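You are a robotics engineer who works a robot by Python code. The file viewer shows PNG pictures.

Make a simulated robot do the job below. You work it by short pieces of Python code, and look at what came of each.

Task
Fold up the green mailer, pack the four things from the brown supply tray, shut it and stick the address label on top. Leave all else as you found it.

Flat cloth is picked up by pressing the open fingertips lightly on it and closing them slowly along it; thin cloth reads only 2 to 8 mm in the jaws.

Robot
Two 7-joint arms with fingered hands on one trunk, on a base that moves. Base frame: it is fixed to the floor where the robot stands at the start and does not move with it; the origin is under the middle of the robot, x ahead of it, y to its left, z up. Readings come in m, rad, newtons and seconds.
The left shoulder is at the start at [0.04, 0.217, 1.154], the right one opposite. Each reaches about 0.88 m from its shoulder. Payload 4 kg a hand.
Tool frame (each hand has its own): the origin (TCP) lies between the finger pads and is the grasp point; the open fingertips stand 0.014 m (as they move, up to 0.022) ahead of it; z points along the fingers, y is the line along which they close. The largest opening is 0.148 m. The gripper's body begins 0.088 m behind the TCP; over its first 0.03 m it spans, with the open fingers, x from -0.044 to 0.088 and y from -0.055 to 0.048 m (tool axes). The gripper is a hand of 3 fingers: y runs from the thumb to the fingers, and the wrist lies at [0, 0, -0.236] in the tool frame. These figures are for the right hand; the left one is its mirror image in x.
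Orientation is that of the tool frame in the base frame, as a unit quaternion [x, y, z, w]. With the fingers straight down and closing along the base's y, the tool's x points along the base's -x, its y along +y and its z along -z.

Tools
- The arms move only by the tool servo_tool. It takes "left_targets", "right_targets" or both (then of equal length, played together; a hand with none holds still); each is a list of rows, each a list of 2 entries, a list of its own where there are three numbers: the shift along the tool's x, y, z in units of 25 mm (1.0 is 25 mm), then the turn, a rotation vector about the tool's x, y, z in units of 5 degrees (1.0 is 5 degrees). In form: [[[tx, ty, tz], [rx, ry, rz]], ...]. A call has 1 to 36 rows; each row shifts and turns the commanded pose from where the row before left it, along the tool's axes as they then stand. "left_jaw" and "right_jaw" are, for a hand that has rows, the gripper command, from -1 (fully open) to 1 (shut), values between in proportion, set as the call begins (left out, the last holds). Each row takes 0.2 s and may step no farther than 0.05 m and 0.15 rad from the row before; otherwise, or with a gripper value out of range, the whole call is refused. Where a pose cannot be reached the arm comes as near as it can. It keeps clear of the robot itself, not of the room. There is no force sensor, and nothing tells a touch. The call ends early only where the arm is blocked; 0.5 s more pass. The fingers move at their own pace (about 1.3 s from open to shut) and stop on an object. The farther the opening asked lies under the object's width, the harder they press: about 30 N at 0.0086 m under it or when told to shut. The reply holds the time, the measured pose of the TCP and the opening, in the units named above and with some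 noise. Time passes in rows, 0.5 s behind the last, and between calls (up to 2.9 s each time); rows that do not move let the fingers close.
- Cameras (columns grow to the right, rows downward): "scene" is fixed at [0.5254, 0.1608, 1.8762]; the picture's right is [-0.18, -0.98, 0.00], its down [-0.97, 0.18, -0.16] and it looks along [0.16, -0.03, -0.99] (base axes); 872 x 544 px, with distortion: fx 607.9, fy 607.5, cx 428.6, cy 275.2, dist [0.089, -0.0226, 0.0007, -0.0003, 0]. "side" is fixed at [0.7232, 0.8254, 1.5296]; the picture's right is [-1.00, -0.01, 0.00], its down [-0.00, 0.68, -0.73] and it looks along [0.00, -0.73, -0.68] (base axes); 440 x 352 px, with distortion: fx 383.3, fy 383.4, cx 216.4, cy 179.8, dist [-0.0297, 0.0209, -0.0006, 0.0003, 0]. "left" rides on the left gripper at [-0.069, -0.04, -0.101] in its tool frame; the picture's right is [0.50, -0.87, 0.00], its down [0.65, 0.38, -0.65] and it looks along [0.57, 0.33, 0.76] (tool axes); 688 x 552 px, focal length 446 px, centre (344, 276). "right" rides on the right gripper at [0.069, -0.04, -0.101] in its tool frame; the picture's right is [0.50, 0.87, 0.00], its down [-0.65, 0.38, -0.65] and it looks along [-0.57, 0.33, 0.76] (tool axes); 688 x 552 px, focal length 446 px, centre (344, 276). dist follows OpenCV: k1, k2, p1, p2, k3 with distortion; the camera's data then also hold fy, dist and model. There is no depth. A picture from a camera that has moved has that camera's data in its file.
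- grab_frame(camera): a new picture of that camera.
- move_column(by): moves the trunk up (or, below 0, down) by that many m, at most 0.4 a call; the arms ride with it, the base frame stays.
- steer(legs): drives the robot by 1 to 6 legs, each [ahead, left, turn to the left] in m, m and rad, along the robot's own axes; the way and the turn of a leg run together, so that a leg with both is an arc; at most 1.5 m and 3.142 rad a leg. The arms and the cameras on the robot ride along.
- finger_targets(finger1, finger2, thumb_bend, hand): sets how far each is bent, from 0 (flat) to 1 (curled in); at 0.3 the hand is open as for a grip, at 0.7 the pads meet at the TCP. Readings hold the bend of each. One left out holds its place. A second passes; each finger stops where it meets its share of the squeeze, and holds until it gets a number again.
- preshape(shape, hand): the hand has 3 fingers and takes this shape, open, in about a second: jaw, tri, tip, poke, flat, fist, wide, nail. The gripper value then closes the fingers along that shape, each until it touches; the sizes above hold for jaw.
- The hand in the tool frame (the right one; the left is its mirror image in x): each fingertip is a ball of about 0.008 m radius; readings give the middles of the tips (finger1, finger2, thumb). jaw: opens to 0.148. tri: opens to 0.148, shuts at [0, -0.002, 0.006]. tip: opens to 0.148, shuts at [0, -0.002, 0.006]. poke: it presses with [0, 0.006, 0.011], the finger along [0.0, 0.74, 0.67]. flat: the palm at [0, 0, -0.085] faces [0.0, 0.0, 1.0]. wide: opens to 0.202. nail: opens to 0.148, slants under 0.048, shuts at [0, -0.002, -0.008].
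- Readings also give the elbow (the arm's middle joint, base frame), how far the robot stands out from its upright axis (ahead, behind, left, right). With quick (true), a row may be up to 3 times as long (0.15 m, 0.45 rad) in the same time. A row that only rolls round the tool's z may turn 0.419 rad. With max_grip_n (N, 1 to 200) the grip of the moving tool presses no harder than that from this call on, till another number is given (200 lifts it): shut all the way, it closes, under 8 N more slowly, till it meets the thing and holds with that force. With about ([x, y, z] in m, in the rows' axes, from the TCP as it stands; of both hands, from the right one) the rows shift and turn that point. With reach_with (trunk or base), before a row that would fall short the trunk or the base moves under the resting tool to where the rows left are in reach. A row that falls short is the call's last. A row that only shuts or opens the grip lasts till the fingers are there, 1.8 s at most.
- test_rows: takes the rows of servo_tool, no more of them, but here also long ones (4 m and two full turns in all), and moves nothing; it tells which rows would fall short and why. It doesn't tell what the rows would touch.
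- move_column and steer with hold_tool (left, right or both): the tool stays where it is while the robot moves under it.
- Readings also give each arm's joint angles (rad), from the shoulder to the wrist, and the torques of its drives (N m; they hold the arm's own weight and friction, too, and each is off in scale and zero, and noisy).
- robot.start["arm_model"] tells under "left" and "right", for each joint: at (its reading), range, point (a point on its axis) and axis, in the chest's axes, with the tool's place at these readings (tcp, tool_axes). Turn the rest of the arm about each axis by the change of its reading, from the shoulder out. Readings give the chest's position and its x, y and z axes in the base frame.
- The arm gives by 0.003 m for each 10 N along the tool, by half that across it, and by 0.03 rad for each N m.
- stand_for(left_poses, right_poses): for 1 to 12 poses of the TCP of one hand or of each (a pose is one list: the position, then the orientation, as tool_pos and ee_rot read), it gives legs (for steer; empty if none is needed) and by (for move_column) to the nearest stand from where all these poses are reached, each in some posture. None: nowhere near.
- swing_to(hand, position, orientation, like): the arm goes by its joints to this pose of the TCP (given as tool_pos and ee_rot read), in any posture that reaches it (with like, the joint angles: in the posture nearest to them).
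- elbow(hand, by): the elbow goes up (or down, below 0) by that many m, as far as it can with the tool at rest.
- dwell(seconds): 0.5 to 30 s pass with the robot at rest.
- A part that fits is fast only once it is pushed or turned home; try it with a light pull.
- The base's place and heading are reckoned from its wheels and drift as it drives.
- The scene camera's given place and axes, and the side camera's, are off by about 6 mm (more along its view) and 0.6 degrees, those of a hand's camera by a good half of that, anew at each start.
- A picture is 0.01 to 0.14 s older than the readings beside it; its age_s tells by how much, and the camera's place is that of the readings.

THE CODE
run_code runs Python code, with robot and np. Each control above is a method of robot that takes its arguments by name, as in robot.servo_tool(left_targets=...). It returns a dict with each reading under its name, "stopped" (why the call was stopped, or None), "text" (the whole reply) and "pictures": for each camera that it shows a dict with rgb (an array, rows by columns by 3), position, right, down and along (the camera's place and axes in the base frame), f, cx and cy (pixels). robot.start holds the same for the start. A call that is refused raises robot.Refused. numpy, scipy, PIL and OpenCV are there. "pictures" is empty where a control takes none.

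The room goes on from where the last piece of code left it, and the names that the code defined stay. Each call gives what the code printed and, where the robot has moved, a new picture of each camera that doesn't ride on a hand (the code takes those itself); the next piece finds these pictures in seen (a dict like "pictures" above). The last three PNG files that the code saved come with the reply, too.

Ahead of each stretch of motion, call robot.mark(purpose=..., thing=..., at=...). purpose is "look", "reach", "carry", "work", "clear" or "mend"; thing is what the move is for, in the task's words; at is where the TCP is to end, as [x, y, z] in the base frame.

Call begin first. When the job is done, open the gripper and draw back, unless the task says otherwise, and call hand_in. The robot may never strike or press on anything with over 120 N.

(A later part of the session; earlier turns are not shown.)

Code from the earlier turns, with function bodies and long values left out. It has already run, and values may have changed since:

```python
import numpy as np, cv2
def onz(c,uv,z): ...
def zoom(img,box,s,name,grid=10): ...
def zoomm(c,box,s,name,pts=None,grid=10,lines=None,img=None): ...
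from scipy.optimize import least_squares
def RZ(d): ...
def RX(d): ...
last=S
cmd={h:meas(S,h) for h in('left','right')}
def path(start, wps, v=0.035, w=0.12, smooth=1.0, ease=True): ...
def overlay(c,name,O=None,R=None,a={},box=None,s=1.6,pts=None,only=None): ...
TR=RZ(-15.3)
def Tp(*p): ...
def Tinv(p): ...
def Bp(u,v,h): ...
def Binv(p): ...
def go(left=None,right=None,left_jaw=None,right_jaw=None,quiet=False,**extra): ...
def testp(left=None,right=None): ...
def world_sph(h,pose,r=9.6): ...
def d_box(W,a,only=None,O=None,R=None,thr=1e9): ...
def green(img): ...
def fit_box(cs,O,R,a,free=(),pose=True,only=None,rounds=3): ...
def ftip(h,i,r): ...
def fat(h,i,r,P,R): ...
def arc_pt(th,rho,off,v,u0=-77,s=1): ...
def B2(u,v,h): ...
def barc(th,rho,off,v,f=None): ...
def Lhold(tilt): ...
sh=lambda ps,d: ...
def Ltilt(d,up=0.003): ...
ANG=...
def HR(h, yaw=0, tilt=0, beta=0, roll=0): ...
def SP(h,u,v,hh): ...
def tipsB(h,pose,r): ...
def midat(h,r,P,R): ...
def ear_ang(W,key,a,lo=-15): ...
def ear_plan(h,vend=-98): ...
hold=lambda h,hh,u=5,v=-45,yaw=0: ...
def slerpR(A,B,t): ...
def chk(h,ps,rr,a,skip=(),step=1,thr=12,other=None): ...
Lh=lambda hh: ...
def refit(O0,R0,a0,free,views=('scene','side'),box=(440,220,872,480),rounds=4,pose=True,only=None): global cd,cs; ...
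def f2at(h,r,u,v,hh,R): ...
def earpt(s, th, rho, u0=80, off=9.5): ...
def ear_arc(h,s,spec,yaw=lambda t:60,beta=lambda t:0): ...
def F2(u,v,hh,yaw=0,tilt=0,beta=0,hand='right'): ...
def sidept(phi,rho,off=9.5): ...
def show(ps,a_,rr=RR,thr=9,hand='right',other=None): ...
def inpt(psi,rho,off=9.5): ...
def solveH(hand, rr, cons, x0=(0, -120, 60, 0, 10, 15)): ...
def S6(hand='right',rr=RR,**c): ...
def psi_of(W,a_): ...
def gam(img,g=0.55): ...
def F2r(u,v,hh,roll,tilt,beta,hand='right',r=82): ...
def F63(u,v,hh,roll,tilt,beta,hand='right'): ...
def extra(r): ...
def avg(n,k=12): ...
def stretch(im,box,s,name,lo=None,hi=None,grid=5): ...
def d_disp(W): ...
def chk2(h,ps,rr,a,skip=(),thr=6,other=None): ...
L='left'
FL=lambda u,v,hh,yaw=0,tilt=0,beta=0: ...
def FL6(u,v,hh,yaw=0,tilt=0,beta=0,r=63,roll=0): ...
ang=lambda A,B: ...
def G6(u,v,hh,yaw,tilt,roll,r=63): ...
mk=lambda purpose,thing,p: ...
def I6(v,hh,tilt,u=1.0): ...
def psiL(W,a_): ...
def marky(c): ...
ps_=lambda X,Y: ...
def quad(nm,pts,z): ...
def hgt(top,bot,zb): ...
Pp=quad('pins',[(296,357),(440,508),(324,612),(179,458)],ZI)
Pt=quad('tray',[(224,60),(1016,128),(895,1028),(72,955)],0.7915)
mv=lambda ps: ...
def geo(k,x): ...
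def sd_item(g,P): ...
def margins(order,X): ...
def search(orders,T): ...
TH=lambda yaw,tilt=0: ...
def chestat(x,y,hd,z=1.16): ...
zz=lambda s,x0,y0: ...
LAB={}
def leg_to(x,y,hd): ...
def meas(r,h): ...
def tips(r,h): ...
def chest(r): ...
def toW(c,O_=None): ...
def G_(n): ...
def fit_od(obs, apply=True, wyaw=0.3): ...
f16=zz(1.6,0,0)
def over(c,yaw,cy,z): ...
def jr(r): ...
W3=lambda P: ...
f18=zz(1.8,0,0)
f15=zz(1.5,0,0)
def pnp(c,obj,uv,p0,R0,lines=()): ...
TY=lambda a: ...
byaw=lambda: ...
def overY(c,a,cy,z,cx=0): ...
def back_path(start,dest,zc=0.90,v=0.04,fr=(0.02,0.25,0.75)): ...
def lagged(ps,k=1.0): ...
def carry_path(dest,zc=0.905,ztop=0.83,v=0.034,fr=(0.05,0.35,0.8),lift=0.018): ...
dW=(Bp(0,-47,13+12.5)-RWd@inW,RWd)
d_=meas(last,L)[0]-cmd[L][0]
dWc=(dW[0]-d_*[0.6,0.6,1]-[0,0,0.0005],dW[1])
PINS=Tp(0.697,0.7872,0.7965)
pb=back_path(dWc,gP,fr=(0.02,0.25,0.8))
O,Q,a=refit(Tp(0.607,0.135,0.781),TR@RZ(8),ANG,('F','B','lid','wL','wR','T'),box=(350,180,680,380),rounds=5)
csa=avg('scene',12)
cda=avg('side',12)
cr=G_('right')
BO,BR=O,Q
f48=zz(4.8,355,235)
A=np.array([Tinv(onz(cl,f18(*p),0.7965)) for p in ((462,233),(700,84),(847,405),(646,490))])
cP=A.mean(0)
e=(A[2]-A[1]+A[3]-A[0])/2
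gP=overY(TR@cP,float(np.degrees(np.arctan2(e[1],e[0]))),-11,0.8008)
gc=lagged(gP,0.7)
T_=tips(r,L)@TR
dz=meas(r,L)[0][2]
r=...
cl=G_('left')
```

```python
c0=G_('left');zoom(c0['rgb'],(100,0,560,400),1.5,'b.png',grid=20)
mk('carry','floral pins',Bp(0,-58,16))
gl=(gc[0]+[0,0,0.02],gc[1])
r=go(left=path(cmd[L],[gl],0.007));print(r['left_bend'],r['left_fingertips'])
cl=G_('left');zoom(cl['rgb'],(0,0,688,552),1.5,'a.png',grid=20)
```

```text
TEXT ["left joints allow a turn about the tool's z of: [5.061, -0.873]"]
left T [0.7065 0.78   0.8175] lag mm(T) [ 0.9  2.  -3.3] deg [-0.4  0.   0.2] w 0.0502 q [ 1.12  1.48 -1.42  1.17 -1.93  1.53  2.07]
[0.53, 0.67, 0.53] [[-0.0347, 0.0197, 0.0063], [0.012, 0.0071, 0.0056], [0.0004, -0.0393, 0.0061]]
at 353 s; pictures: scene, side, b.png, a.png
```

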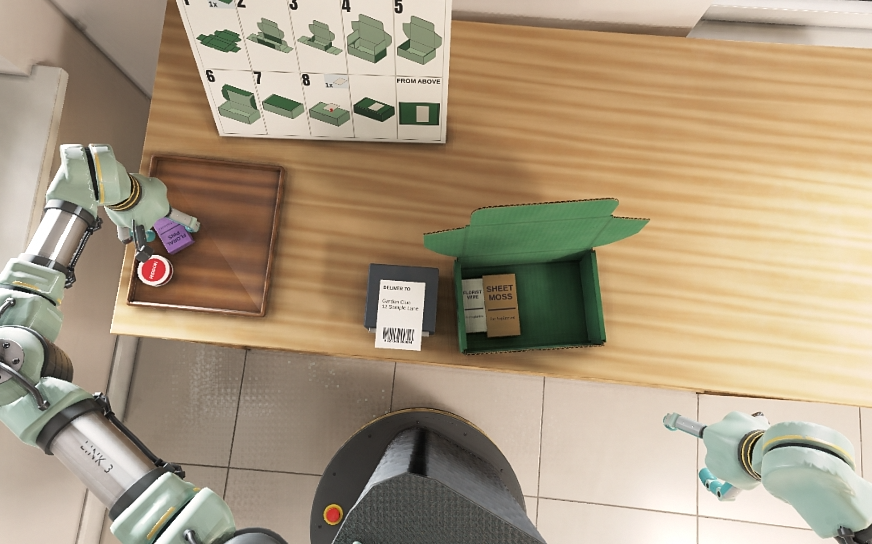

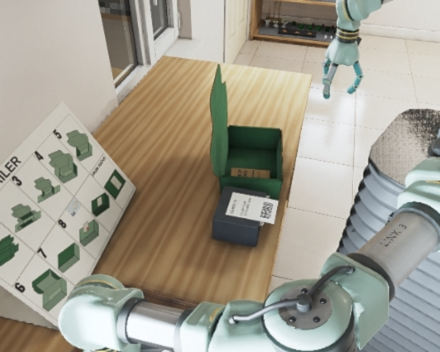

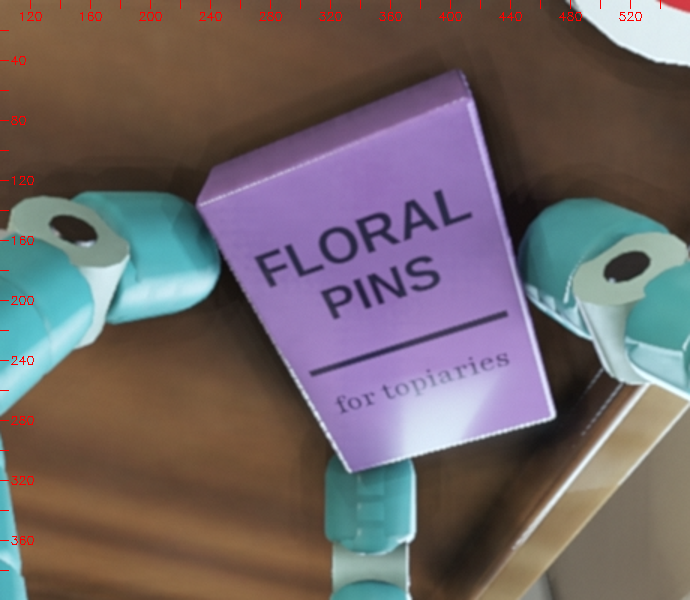

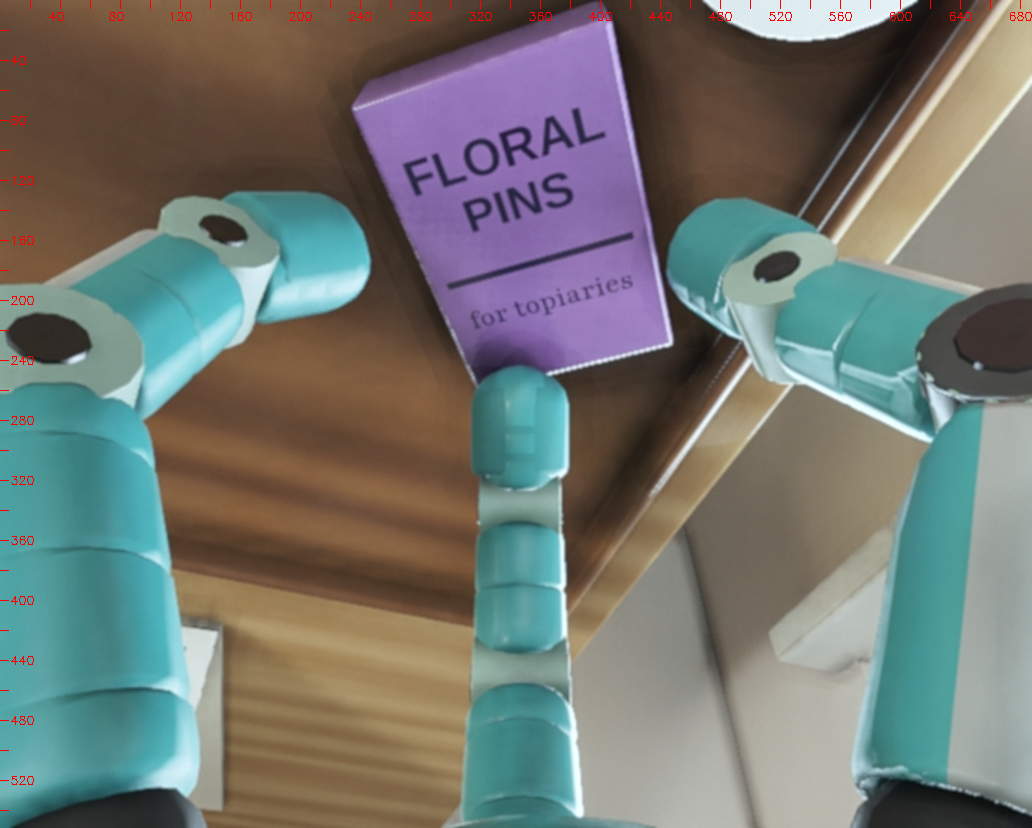

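```python
A=np.array([Tinv(onz(cl,f15(*p),0.7965)) for p in ((353,108),(613,24),(674,346))]);print(np.round(A,4),np.linalg.norm(A[1]-A[0]),np.linalg.norm(A[2]-A[1]))
cP=(A[0]+A[2])/2;e=A[2]-A[1];hdP=float(np.degrees(np.arctan2(e[1],e[0])));e2=A[0]-A[1];print(np.round(cP,4),hdP,np.degrees(np.arctan2(e2[1],e2[0]))+90)
rb=np.array([Tinv(onz(cl,f15(*p),0.7965)) for p in ((703,0),(750,30),(805,41),(865,30),(917,0))]);so=least_squares(lambda x:np.linalg.norm(rb[:,:2]-x[:2],axis=1)-0.028,[0.615,0.798]);print('ribbon',so.x,so.fun)
RP=TY(hdP+30);pP=TR@(cP+0.006*np.array([np.cos(np.radians(hdP)),np.sin(np.radians(hdP)),0]));gP=(np.r_[pP[:2],0.802],RP)
print(np.round([Tinv(gP[0]+gP[1]@ftip(L,i,45)) for i in range(3)],4).tolist())
```

```text
[[0.6757 0.7378 0.7965]
 [0.6491 0.7753 0.7965]
 [0.7022 0.8142 0.7965]] 0.04600692141517662 0.06585685801807932
[0.6889 0.776  0.7965] 36.27136570702364 35.39287016399118
ribbon [0.6147 0.7962] [ 0.     -0.0002  0.      0.0002 -0.0002]
[[0.6987, 0.7348, 0.796], [0.7301, 0.8062, 0.796], [0.6526, 0.7977, 0.796]]
at 353 s; pictures: none, as the robot has not moved
```

```python
ax=np.array([np.cos(np.radians(36)),np.sin(np.radians(36)),0]);nx=np.array([ax[1],-ax[0],0])
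RP=TY(66);pP=TR@(cP+0.007*ax+0.001*nx);gP=(np.r_[pP[:2],0.8022],RP)
print(np.round([Tinv(gP[0]+gP[1]@ftip(L,i,42.5)) for i in range(3)],4).tolist())
gc=(gP[0]-Tp(0.0015,0.0015,-0.001),RP)
mk('mend','floral pins (grip again)',gP[0])
r=go(left=path(cmd[L],[(np.r_[gc[0][:2],0.823],RP)],0.005,0.07),left_jaw=jr(42.5));print(r['left_bend'],np.round(tips(r,L)@TR,4).tolist())
if max(abs(np.array(r['left_bend'])-0.51))<0.025:
    r=go(left=path(cmd[L],[gc],0.005));print(np.round(tips(r,L)@TR,4).tolist(),np.round(Tinv(meas(r,L)[0]-gP[0])*1000,1))
cl=G_('left');zoom(cl['rgb'],(0,0,688,552),1.5,'a.png',grid=20)
```

```text
[[0.6996, 0.737, 0.7962], [0.7296, 0.8043, 0.7962], [0.6564, 0.7966, 0.7962]]
TEXT ["left joints allow a turn about the tool's z of: [5.411, -0.524]"]
left T [0.6953 0.7787 0.8214] lag mm(T) [ 1.6  0.9 -1.6] deg [ 0.1 -0.1 -0.1] w 0.0686 q [ 1.1   1.52 -1.4   1.24 -1.94  1.51  2.41]
[0.52, 0.51, 0.51] [[0.6989, 0.737, 0.8158], [0.73, 0.8039, 0.8149], [0.6566, 0.7955, 0.8154]]
TEXT ["left joints allow a turn about the tool's z of: [5.411, -0.524]"]
left T [0.695  0.7794 0.8019] lag mm(T) [ 1.3  1.6 -1.3] deg [-0.1 -0.1 -0.1] w 0.0687 q [ 1.06  1.49 -1.42  1.22 -1.89  1.45  2.43]
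[[0.6986, 0.7377, 0.7964], [0.7297, 0.8047, 0.7953], [0.6563, 0.7963, 0.7958]] [-0.2  0.1 -0.3]
at 356 s; pictures: scene, side, a.png
```

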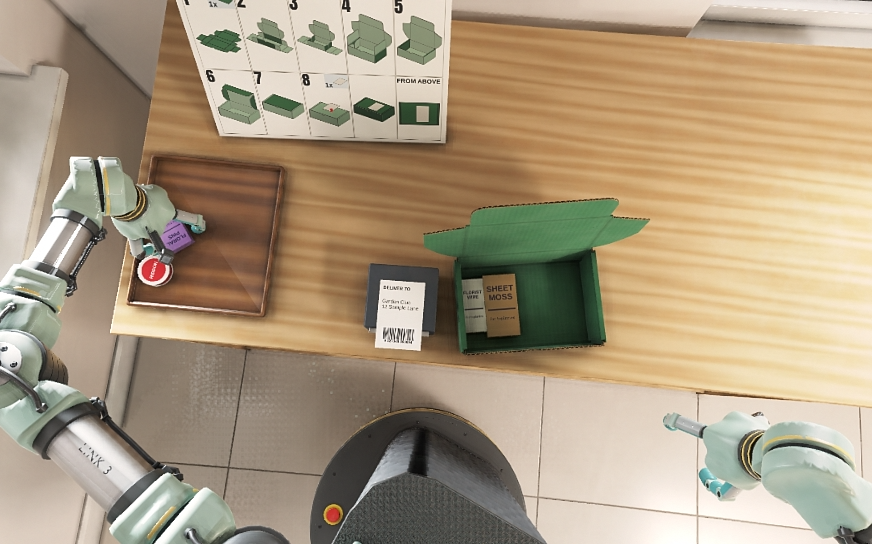

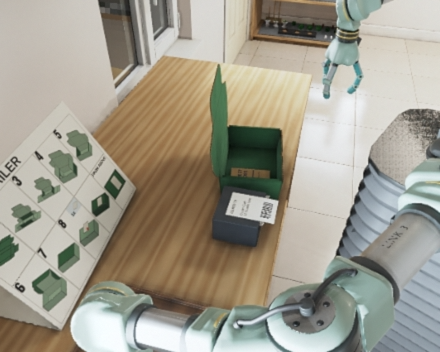

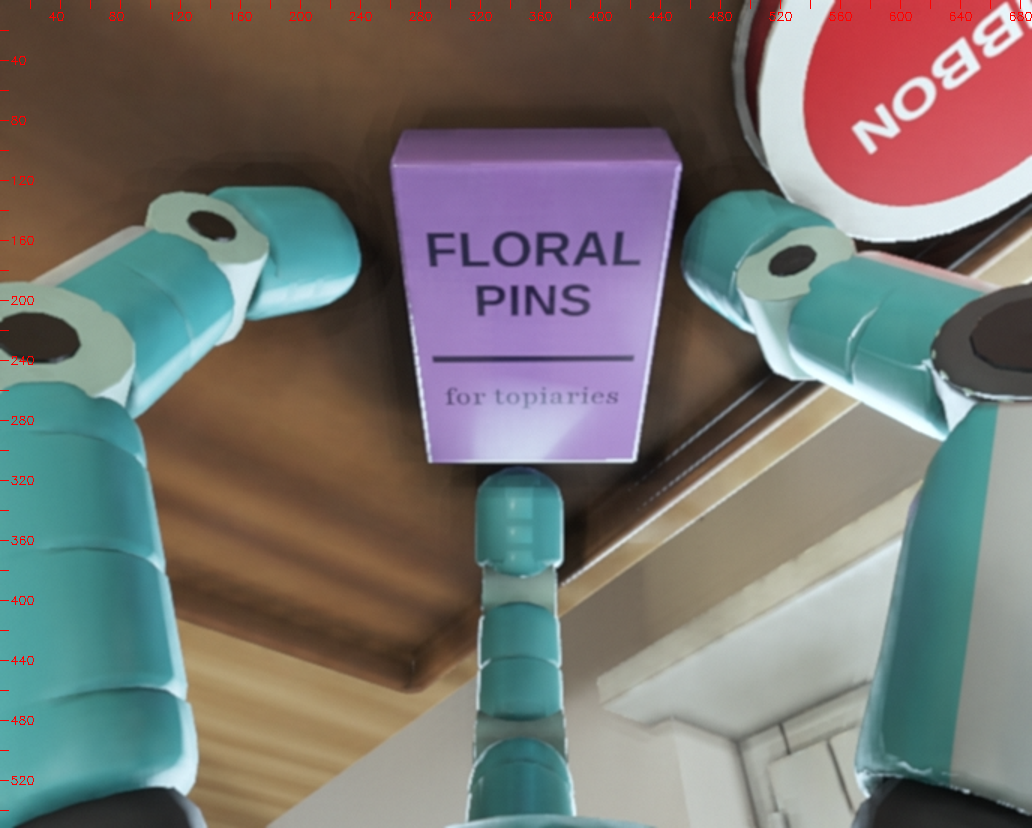

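```python
r=go(left=[gc]*4,left_jaw=jr(24),max_grip_n=12);print(r['left_bend'],r['left_fingertips'],r['time'])
c0=G_('left');zoom(c0['rgb'],(100,0,560,400),1.5,'b.png',grid=20)
mk('carry','floral pins',Bp(0,-58,16))
gl=(gc[0]+[0,0,0.018],gc[1])
r=go(left=path(cmd[L],[gl],0.007));print(r['left_bend'],r['left_fingertips'])
cl=G_('left');zoom(cl['rgb'],(0,0,688,552),1.5,'a.png',grid=20)
```

```text
TEXT ["left joints allow a turn about the tool's z of: [5.411, -0.524]"]
left T [0.695  0.7796 0.8018] lag mm(T) [ 1.4  1.7 -1.4] deg [-0.1  0.1 -0.1] w 0.048 q [ 1.06  1.5  -1.42  1.22 -1.89  1.45  2.43]
[0.58, 0.6, 0.57] [[-0.0272, 0.0172, 0.0047], [0.0237, 0.0135, 0.005], [0.0, -0.0305, 0.0053]] 357.5
TEXT ["left joints allow a turn about the tool's z of: [5.411, -0.524]"]
left T [0.6965 0.7789 0.8203] lag mm(T) [ 2.8  1.1 -0.9] deg [-0.1 -0.1 -0.1] w 0.0477 q [ 1.09  1.51 -1.4   1.24 -1.93  1.51  2.41]
[0.57, 0.61, 0.57] [[-0.0289, 0.0166, 0.0062], [0.0212, 0.0127, 0.0037], [-0.0004, -0.0323, 0.0054]]
at 359 s; pictures: scene, side, b.png, a.png
```

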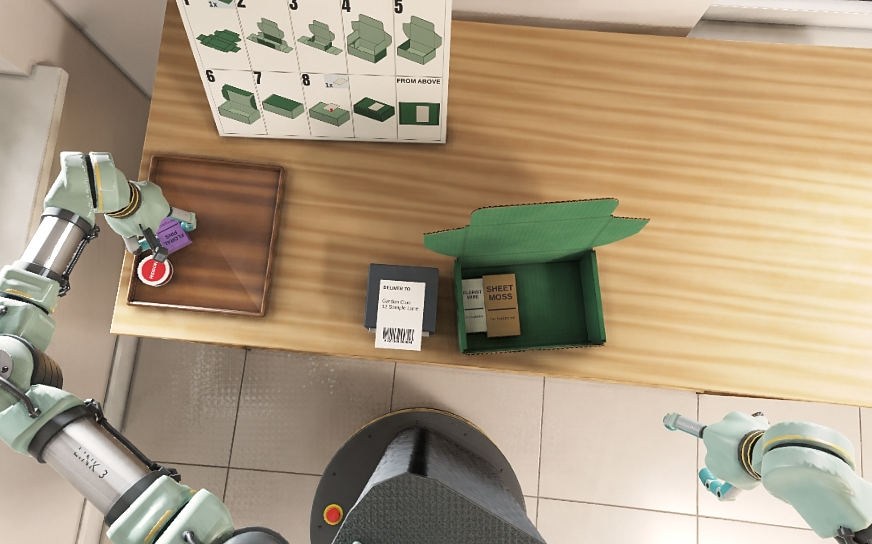

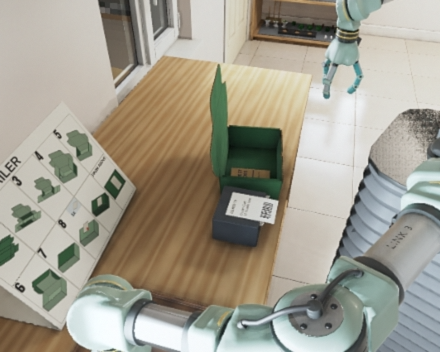

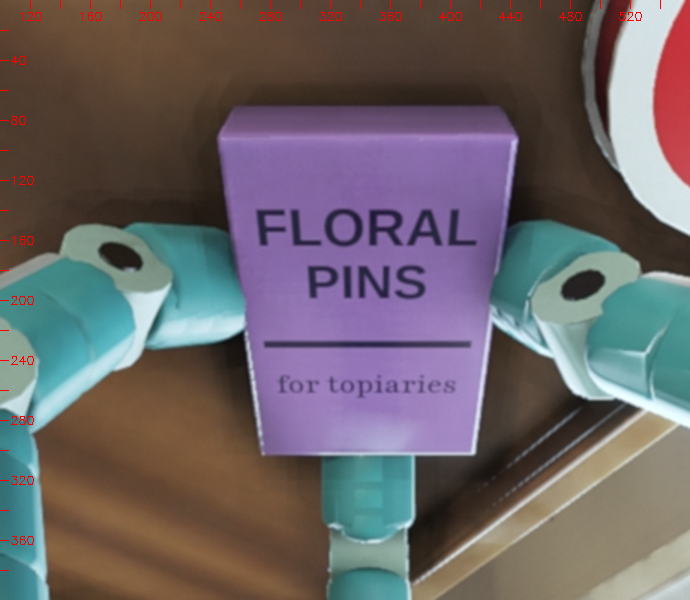

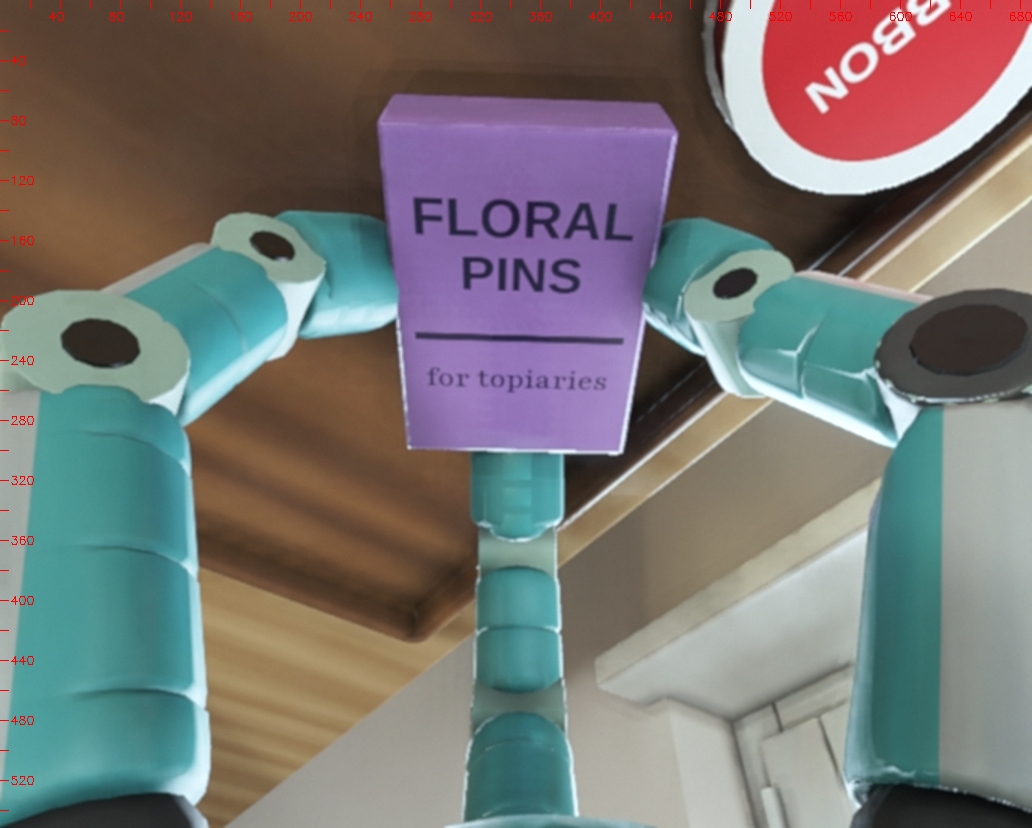

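```python
def carry_path(dest,zc=0.905,ztop=0.83,v=0.034,fr=(0.05,0.35,0.8),lift=0.018):
    p,R=cmd[L];pT=Tinv(p);dB=Binv(dest[0]);S=lambda s:slerpR(R,dest[1],s);hc=(zc-BO[2])*1000
    return path(cmd[L],([(p+[0,0,lift],R,0.008)] if lift else [])+[(Tp(pT[0]-0.015,pT[1]-0.025,0.86),S(fr[0]),0.02),(Tp((pT[0]+0.56)/2-0.01,0.55,zc),S(fr[1]),v),(Bp(-12,215,hc),S(fr[2]),v),(Bp(dB[0]-6,dB[1]+45,hc),dest[1],v),(Bp(dB[0],dB[1],hc-20),dest[1],0.02),(Bp(dB[0],dB[1],(ztop-BO[2])*1000),dest[1],0.018)],v,0.12,smooth=1.5)
dP=(Bp(1,-44,18),TY(byaw()-60))
pc=carry_path(dP,ztop=dP[0][2]+0.02,fr=(0.05,0.4,0.85),lift=0);chk2(L,pc,31,ANG,thr=10);print(len(pc),testp(left=pc))
```

```text
29 [  1. -44.  44.] {'rR': (6.0, 'f2m'), 'iR': (5.4, 'f2m')}  
30 [  1. -44.  38.] {'SR': (9.0, 'f2m'), 'rR': (3.7, 'f2m'), 'iR': (3.2, 'f2m')}  
dispenser 33
31 every row is in reach
at 359 s; pictures: scene, side
```

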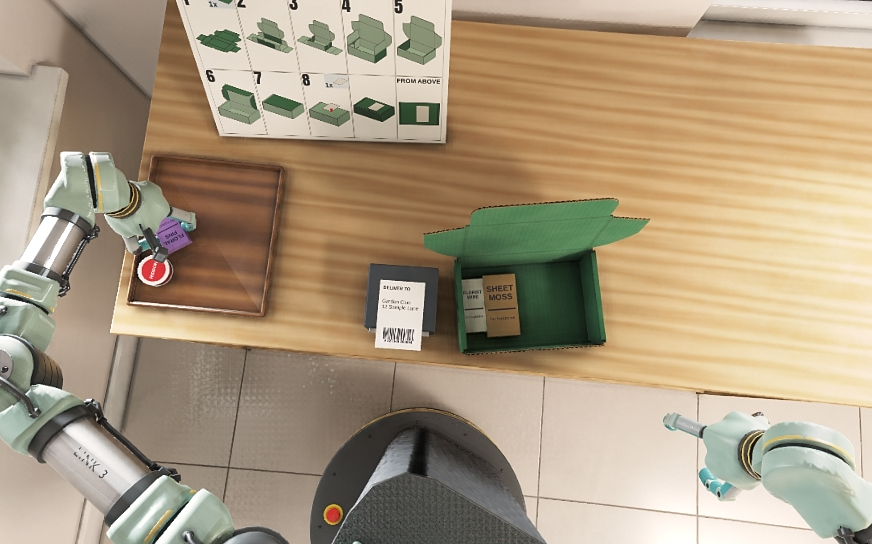

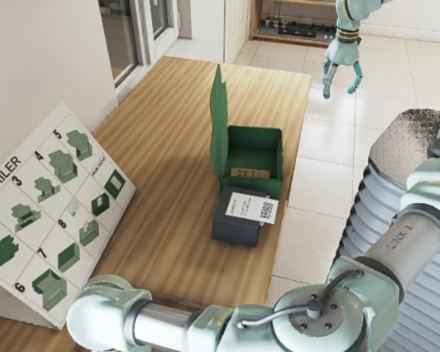

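```python
dP=(Bp(0,-41,18),TY(byaw()-60))
pc=carry_path(dP,ztop=dP[0][2]+0.02,fr=(0.05,0.4,0.85),lift=0)
mk('carry','floral pins',dP[0])
r=go(left=pc);print(r['left_bend'],np.round(Binv(tips(r,L))).tolist())
cl=G_('left');overlay({**cl,'rgb':gam(cl['rgb'],.75)},'a.png',a=ANG,s=1.6,only=['floor','iR','F','B','rR'],pts=[Bp(58,10,13),Bp(-52,10,13)])
```

```text
TEXT ["left joints allow a turn about the tool's z of: [4.712, -1.571]"]
left T [0.6197 0.0983 0.8189] lag mm(T) [ 2.7  0.7 -0.1] deg [-0.4  0.1  0.1] w 0.0471 q [ 1.36  0.24 -1.54  1.36 -2.33  1.81  1.67]
[0.57, 0.6, 0.57] [[-26.0, -24.0, 32.0], [3.0, -67.0, 33.0], [30.0, -24.0, 32.0]]
at 367 s; pictures: scene, side, a.png
```

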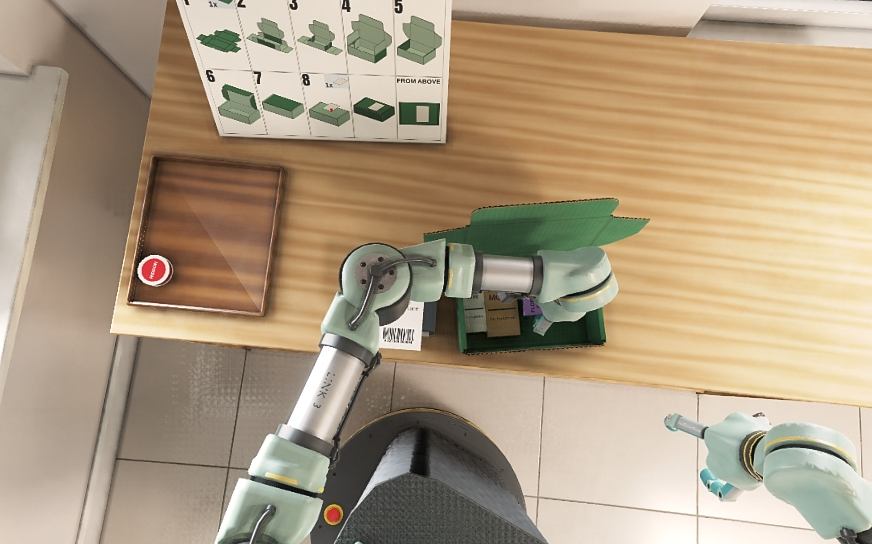

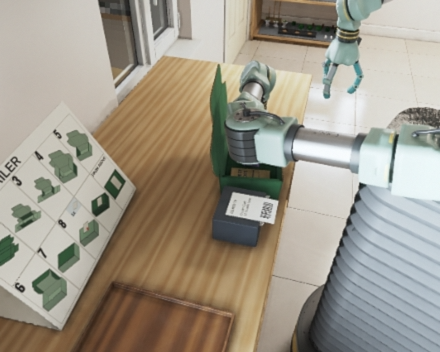

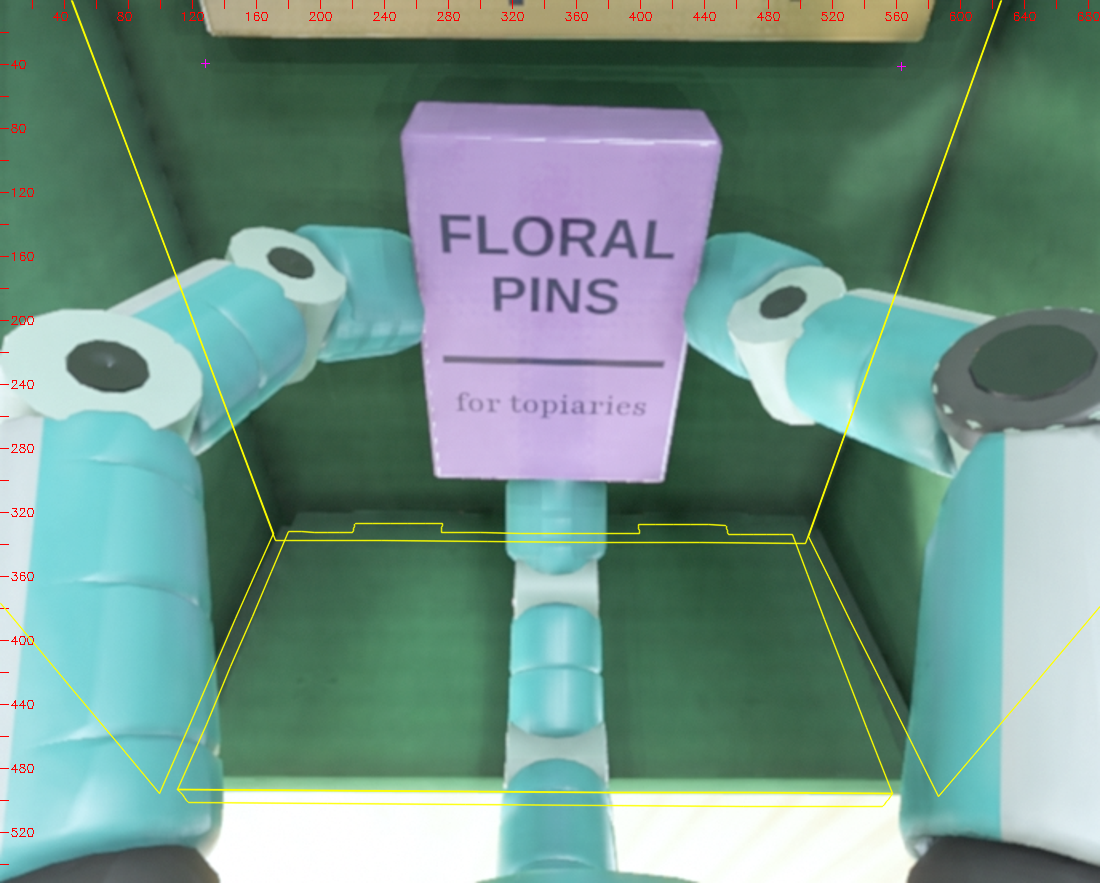

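```python
m_=np.array([Binv(onz(cl,f16(*p),0.794)) for p in((213,36),(921,41))]);print(np.round(m_,1))
OFF=np.array([1.5,4.0,0])      # where the mailer lies for this arm, against the scene camera's fit (mm)
Bq=lambda u,v,hh:Bp(u+OFF[0],v+OFF[1],hh)
dP=(Bq(-1,-42,17.5),dP[1]);dPc=lagged(dP,0.6)
r=go(left=path(cmd[L],[dPc],0.005));print(np.round(Binv(meas(r,L)[0])-OFF,1))
mk('clear','floral pins',dP[0]+[0,0,0.03])
r=go(left=[dPc]*3,left_jaw=jr(39));print(r['left_bend'],np.round(Binv(tips(r,L))-OFF).tolist())
cl=G_('left');zoom(gam(cl['rgb'],.75),(0,0,688,552),1.4,'a.png',grid=20)
```

```text
[[-49.6  13.8  13. ]
 [ 59.9  13.6  13. ]]
TEXT ["left joints allow a turn about the tool's z of: [4.887, -1.571]"]
left T [0.6178 0.1013 0.7985] lag mm(T) [2.4 1.  0. ] deg [-0.4  0.2  0.3] w 0.0466 q [ 1.32  0.24 -1.55  1.36 -2.35  1.78  1.68]
[ -0.2 -41.5  17.5]
TEXT ["left joints allow a turn about the tool's z of: [4.887, -1.571]"]
left T [0.6179 0.1017 0.798 ] lag mm(T) [ 2.5  1.4 -0.5] deg [-0.3  0.1  0.1] w 0.062 q [ 1.32  0.24 -1.55  1.36 -2.35  1.78  1.68]
[0.53, 0.54, 0.53] [[-34.0, -21.0, 11.0], [0.0, -79.0, 12.0], [34.0, -21.0, 11.0]]
at 370 s; pictures: scene, side, a.png
```

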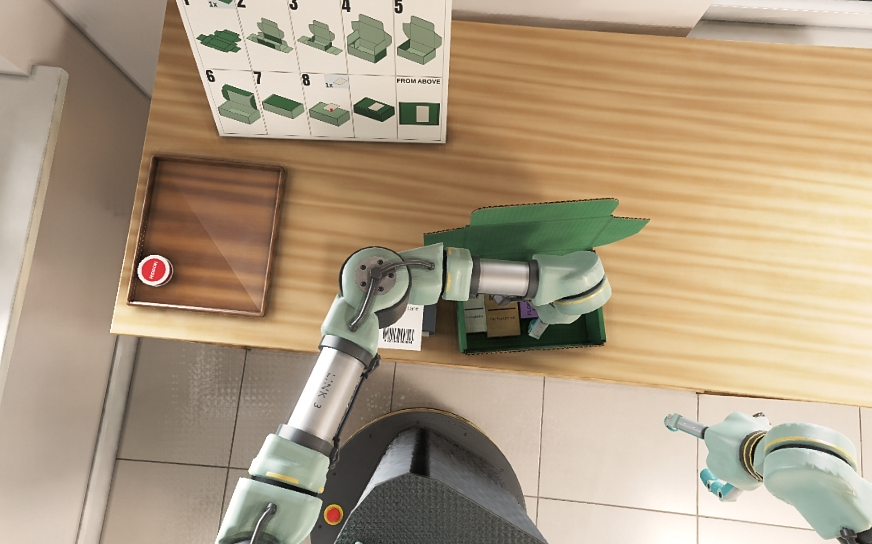

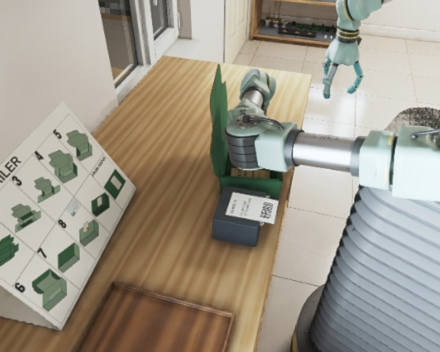

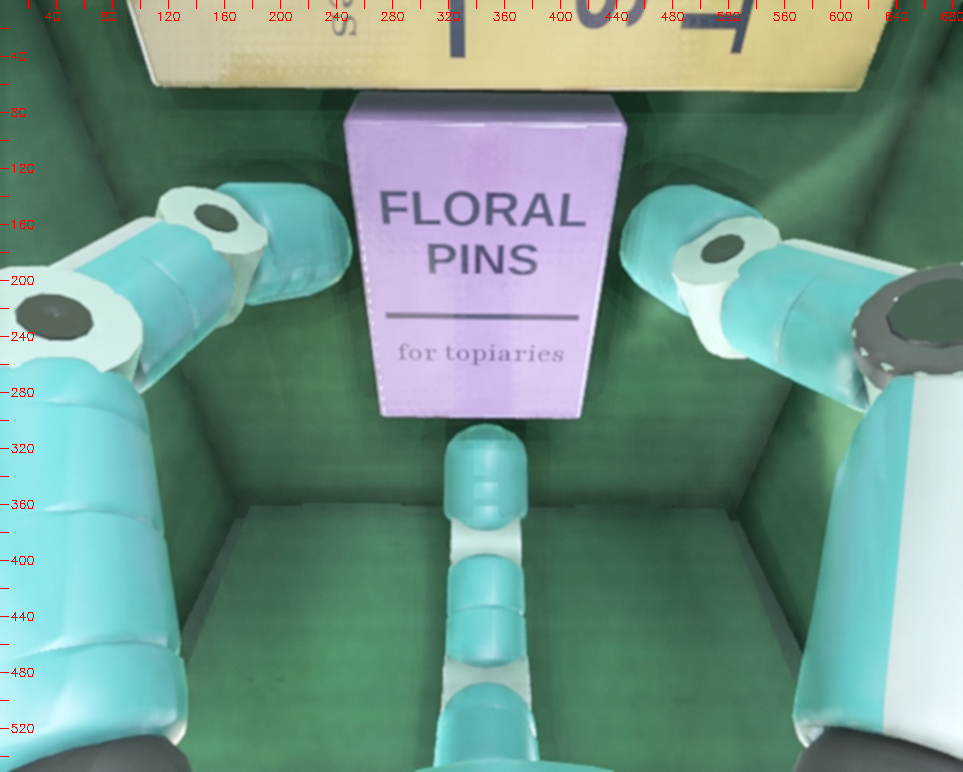

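```python
R_=dP[1]
pw=path(cmd[L],[(Bq(-1,-40,42),R_,0.012),(Bq(1,62,42),R_,0.025),(Bq(1,65,33),R_,0.008),(Bq(1,65,25.5),R_,0.004)])
chk(L,[(p-BR@OFF/1000,R) for p,R in pw],39,ANG,thr=5)
mk('mend','florist wire (slide it off the wall)',Bq(1,44,26))
r=go(left=pw);print(np.round(Binv(meas(r,L)[0])-OFF,1),np.round(Binv(tips(r,L))-OFF).tolist(),r['left_joint torques'])
c0=G_('left');zoom(gam(c0['rgb'],.75),(0,0,688,552),1.4,'b.png',grid=20)
r=go(left=path(cmd[L],[(Bq(1,42,25.5),R_)],0.004));print(np.round(Binv(meas(r,L)[0])-OFF,1),np.round(Binv(tips(r,L))-OFF).tolist(),r['left_joint torques'])
cl=G_('left');overlay({**cl,'rgb':gam(cl['rgb'],.75)},'a.png',BO+BR@OFF/1000,BR,ANG,s=1.4,only=['floor','iR','rR'])
```

```text
0 [ -2. -42.  23.] {'eFR': (4.9, 'f2m'), 'rR': (1.4, 'f2m'), 'iR': (-1.5, 'f2m')}  
1 [ -2. -41.  34.] {'rR': (1.1, 'f2m'), 'iR': (0.3, 'f2m')}  
TEXT ["left joints allow a turn about the tool's z of: [5.061, -1.571]"]
left T [0.6042 0.2098 0.8107] lag mm(T) [2.2 3.1 4.2] deg [-0.4  0.1  0.1] w 0.0626 q [ 1.32  0.54 -1.55  1.75 -2.37  1.8   1.76]
[ 3.7 67.8 29.7] [[-31.0, 87.0, 24.0], [4.0, 30.0, 25.0], [38.0, 87.0, 24.0]] [15.04, 0.78, 4.24, 0.55, 0.05, -0.06, 0.11]
TEXT ["left joints allow a turn about the tool's z of: [4.887, -1.571]"]
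left T [0.607  0.1868 0.811 ] lag mm(T) [1.4 2.9 4.5] deg [-0.6  0.3  0.2] w 0.0631 q [ 1.32  0.48 -1.55  1.68 -2.36  1.8   1.74]
[ 2.8 44.6 30. ] [[-31.0, 66.0, 24.0], [3.0, 3.0, 24.0], [37.0, 64.0, 24.0]] [15.04, -0.1, 4.91, 0.77, -0.4, -0.86, 0.16]
at 374 s; pictures: scene, side, b.png, a.png
```

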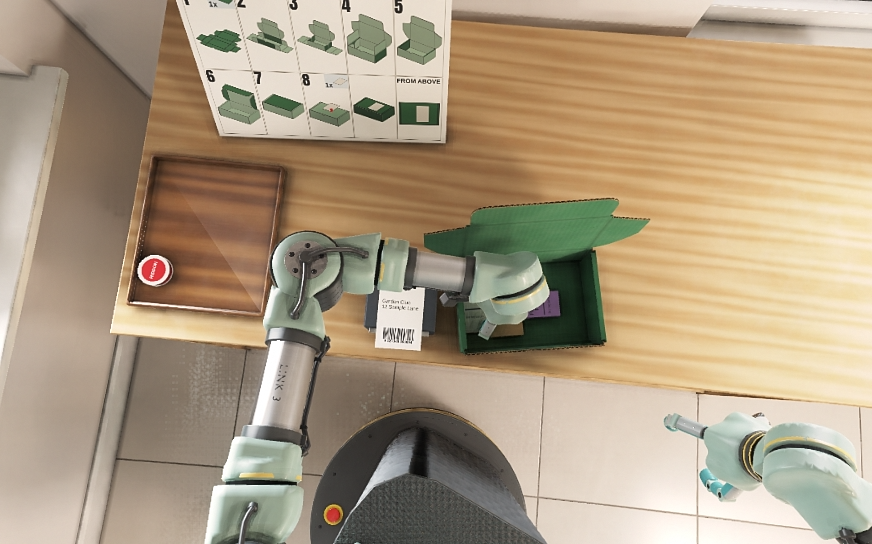

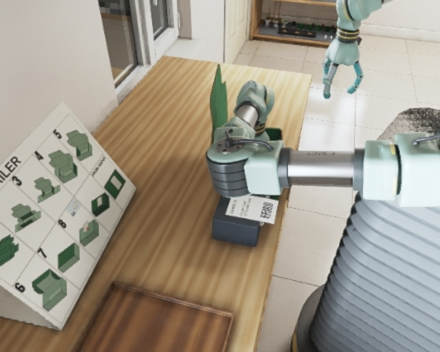

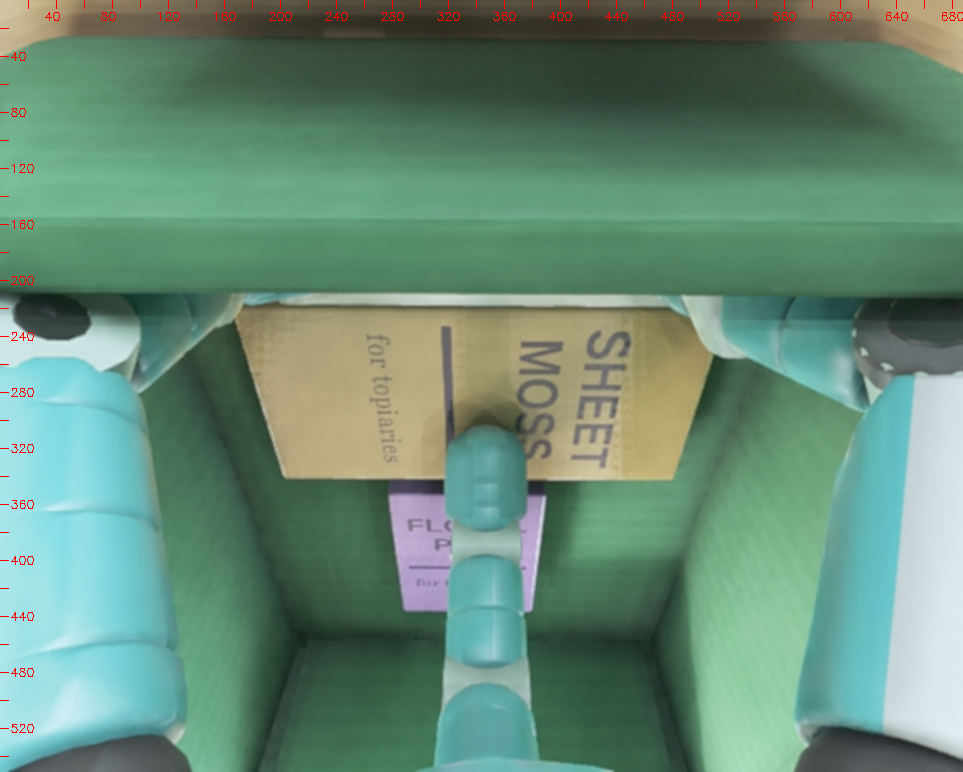

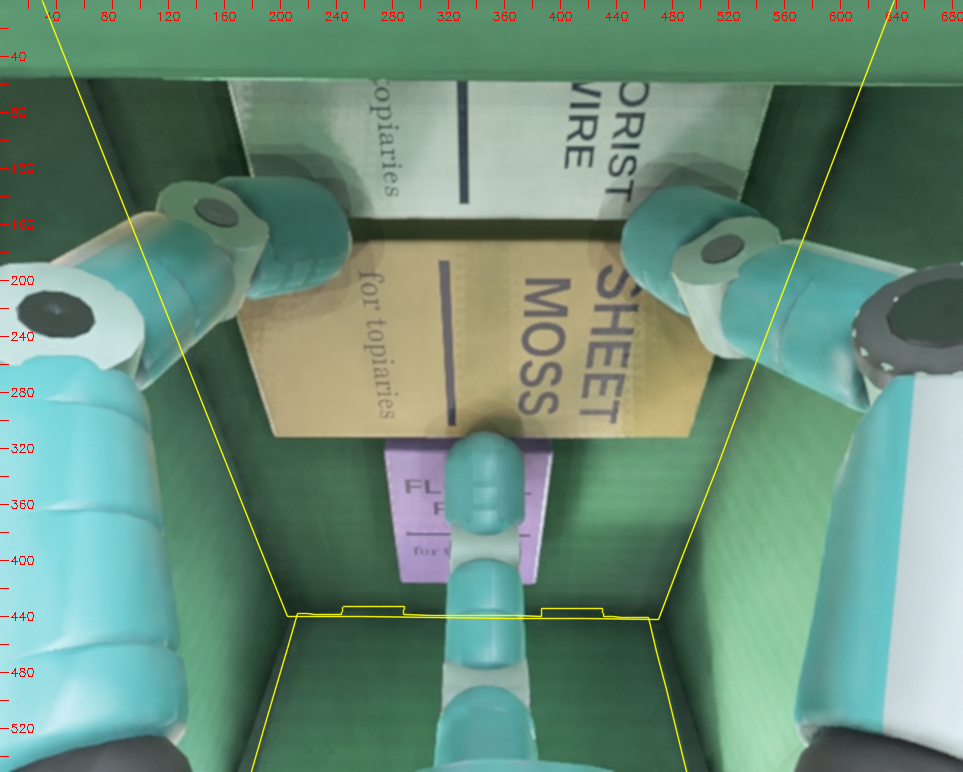

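```python
f14=zz(1.4,0,0)
for nm,pts,z in(('wire',((229,82),(246,186),(773,86),(745,190),(480,218)),0.7935),('moss',((275,437),(690,437),(480,240)),0.794),('pins',((386,450),(551,452),(401,583),(537,583)),0.794)):
    print(nm,[np.round(Binv(onz(cl,f14(*p),z))-OFF)[:2].tolist() for p in pts])
def pinchpose(u,v,hh,r,tilt):
    R=BR@RX(-tilt)@BR.T@R_;m=(ftip(L,0,r)+ftip(L,2,r))/2;return (Bq(u,v,hh)-R@m,R)
sB=lambda ps:(ps[0]-BR@OFF/1000,ps[1])
for tl in (9,11):
  for rr,v in((67,87),(60,83.5)):
    ps=sB(pinchpose(5.5,v,12,rr,tl));print(tl,rr,tipsB(L,ps,rr).tolist(),d_box(world_sph(L,ps,rr),ANG,thr=9),d_disp(world_sph(L,ps,rr)))
```

```text
wire [[-42.0, 91.0], [-44.0, 72.0], [54.0, 91.0], [55.0, 72.0], [3.0, 65.0]]
moss [[-53.0, 1.0], [59.0, 3.0], [3.0, 61.0]]
pins [[-23.0, -4.0], [22.0, -4.0], [-24.0, -71.0], [23.0, -70.0]]
9 67 [[-53.0, 87.0, 12.0], [5.0, -12.0, 28.0], [64.0, 87.0, 12.0]] {'floor': (1.4, 'f1d'), 'B': (2.7, 'thd'), 'iL': (7.4, 'f1m')} 27
9 60 [[-46.0, 83.0, 12.0], [6.0, -5.0, 26.0], [57.0, 83.0, 12.0]] {'floor': (1.4, 'f1d'), 'B': (7.2, 'thd'), 'iL': (7.7, 'thm')} 26
11 67 [[-53.0, 87.0, 12.0], [6.0, -12.0, 31.0], [64.0, 87.0, 12.0]] {'floor': (1.4, 'f1d'), 'B': (2.7, 'thd'), 'rL': (7.8, 'f1p'), 'iL': (5.6, 'thm')} 24
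11 60 [[-46.0, 83.0, 12.0], [5.0, -5.0, 29.0], [57.0, 83.0, 12.0]] {'floor': (1.4, 'f1d'), 'B': (7.2, 'thd'), 'rL': (8.2, 'thp'), 'iL': (6.0, 'f1m')} 23
at 374 s; pictures: none, as the robot has not moved
```

```python
PA=pinchpose(4.0,85,12.3,66,10)
p_=path(cmd[L],[(Bq(1,43,40),R_,0.006),(PA[0]+[0,0,0.024],PA[1],0.005)],w=0.045);print(len(p_))
mk('mend','florist wire (draw it off the wall by its ends)',PA[0])
r=go(left=p_[:2],quiet=True)
r=go(left=p_[2:],left_jaw=jr(66));print(r['left_bend'],np.round(Binv(tips(r,L))-OFF,1).tolist())
cl=G_('left');zoom(gam(cl['rgb'],.75),(0,0,688,552),1.4,'b.png',grid=20)
T_=Binv(tips(r,L))-OFF
if max(abs(np.array(r['left_bend'])-0.385))<0.02 and T_[0][0]<-50 and 61<T_[2][0]<66:
    r=go(left=path(cmd[L],[PA],0.006));print(r['left_bend'],np.round(Binv(tips(r,L))-OFF,1).tolist())
    cl=G_('left');zoom(gam(cl['rgb'],.75),(0,0,688,552),1.4,'a.png',grid=20)
```

```text
8
TEXT ["left joints allow a turn about the tool's z of: [4.887, -1.571]"]
TEXT ["left joints allow a turn about the tool's z of: [5.061, -1.571]"]
left T [0.6074 0.1999 0.829 ] lag mm(T) [0.6 4.1 0.1] deg [-0.3  0.1  0.3] w 0.1139 q [ 1.27  0.62 -1.45  1.85 -2.37  1.69  1.8 ]
[0.39, 0.39, 0.4] [[-52.4, 88.1, 37.0], [5.7, -7.9, 53.4], [62.1, 88.9, 36.3]]
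TEXT ["left joints allow a turn about the tool's z of: [5.236, -1.571]"]
left T [0.6101 0.198  0.8053] lag mm(T) [3.3 2.2 0.4] deg [-0.2  0.   0.2] w 0.1161 q [ 1.22  0.61 -1.46  1.81 -2.4   1.65  1.8 ]
[0.39, 0.39, 0.39] [[-50.0, 86.0, 13.3], [7.9, -10.2, 29.6], [64.5, 86.6, 12.8]]
at 378 s; pictures: scene, side, b.png, a.png
```

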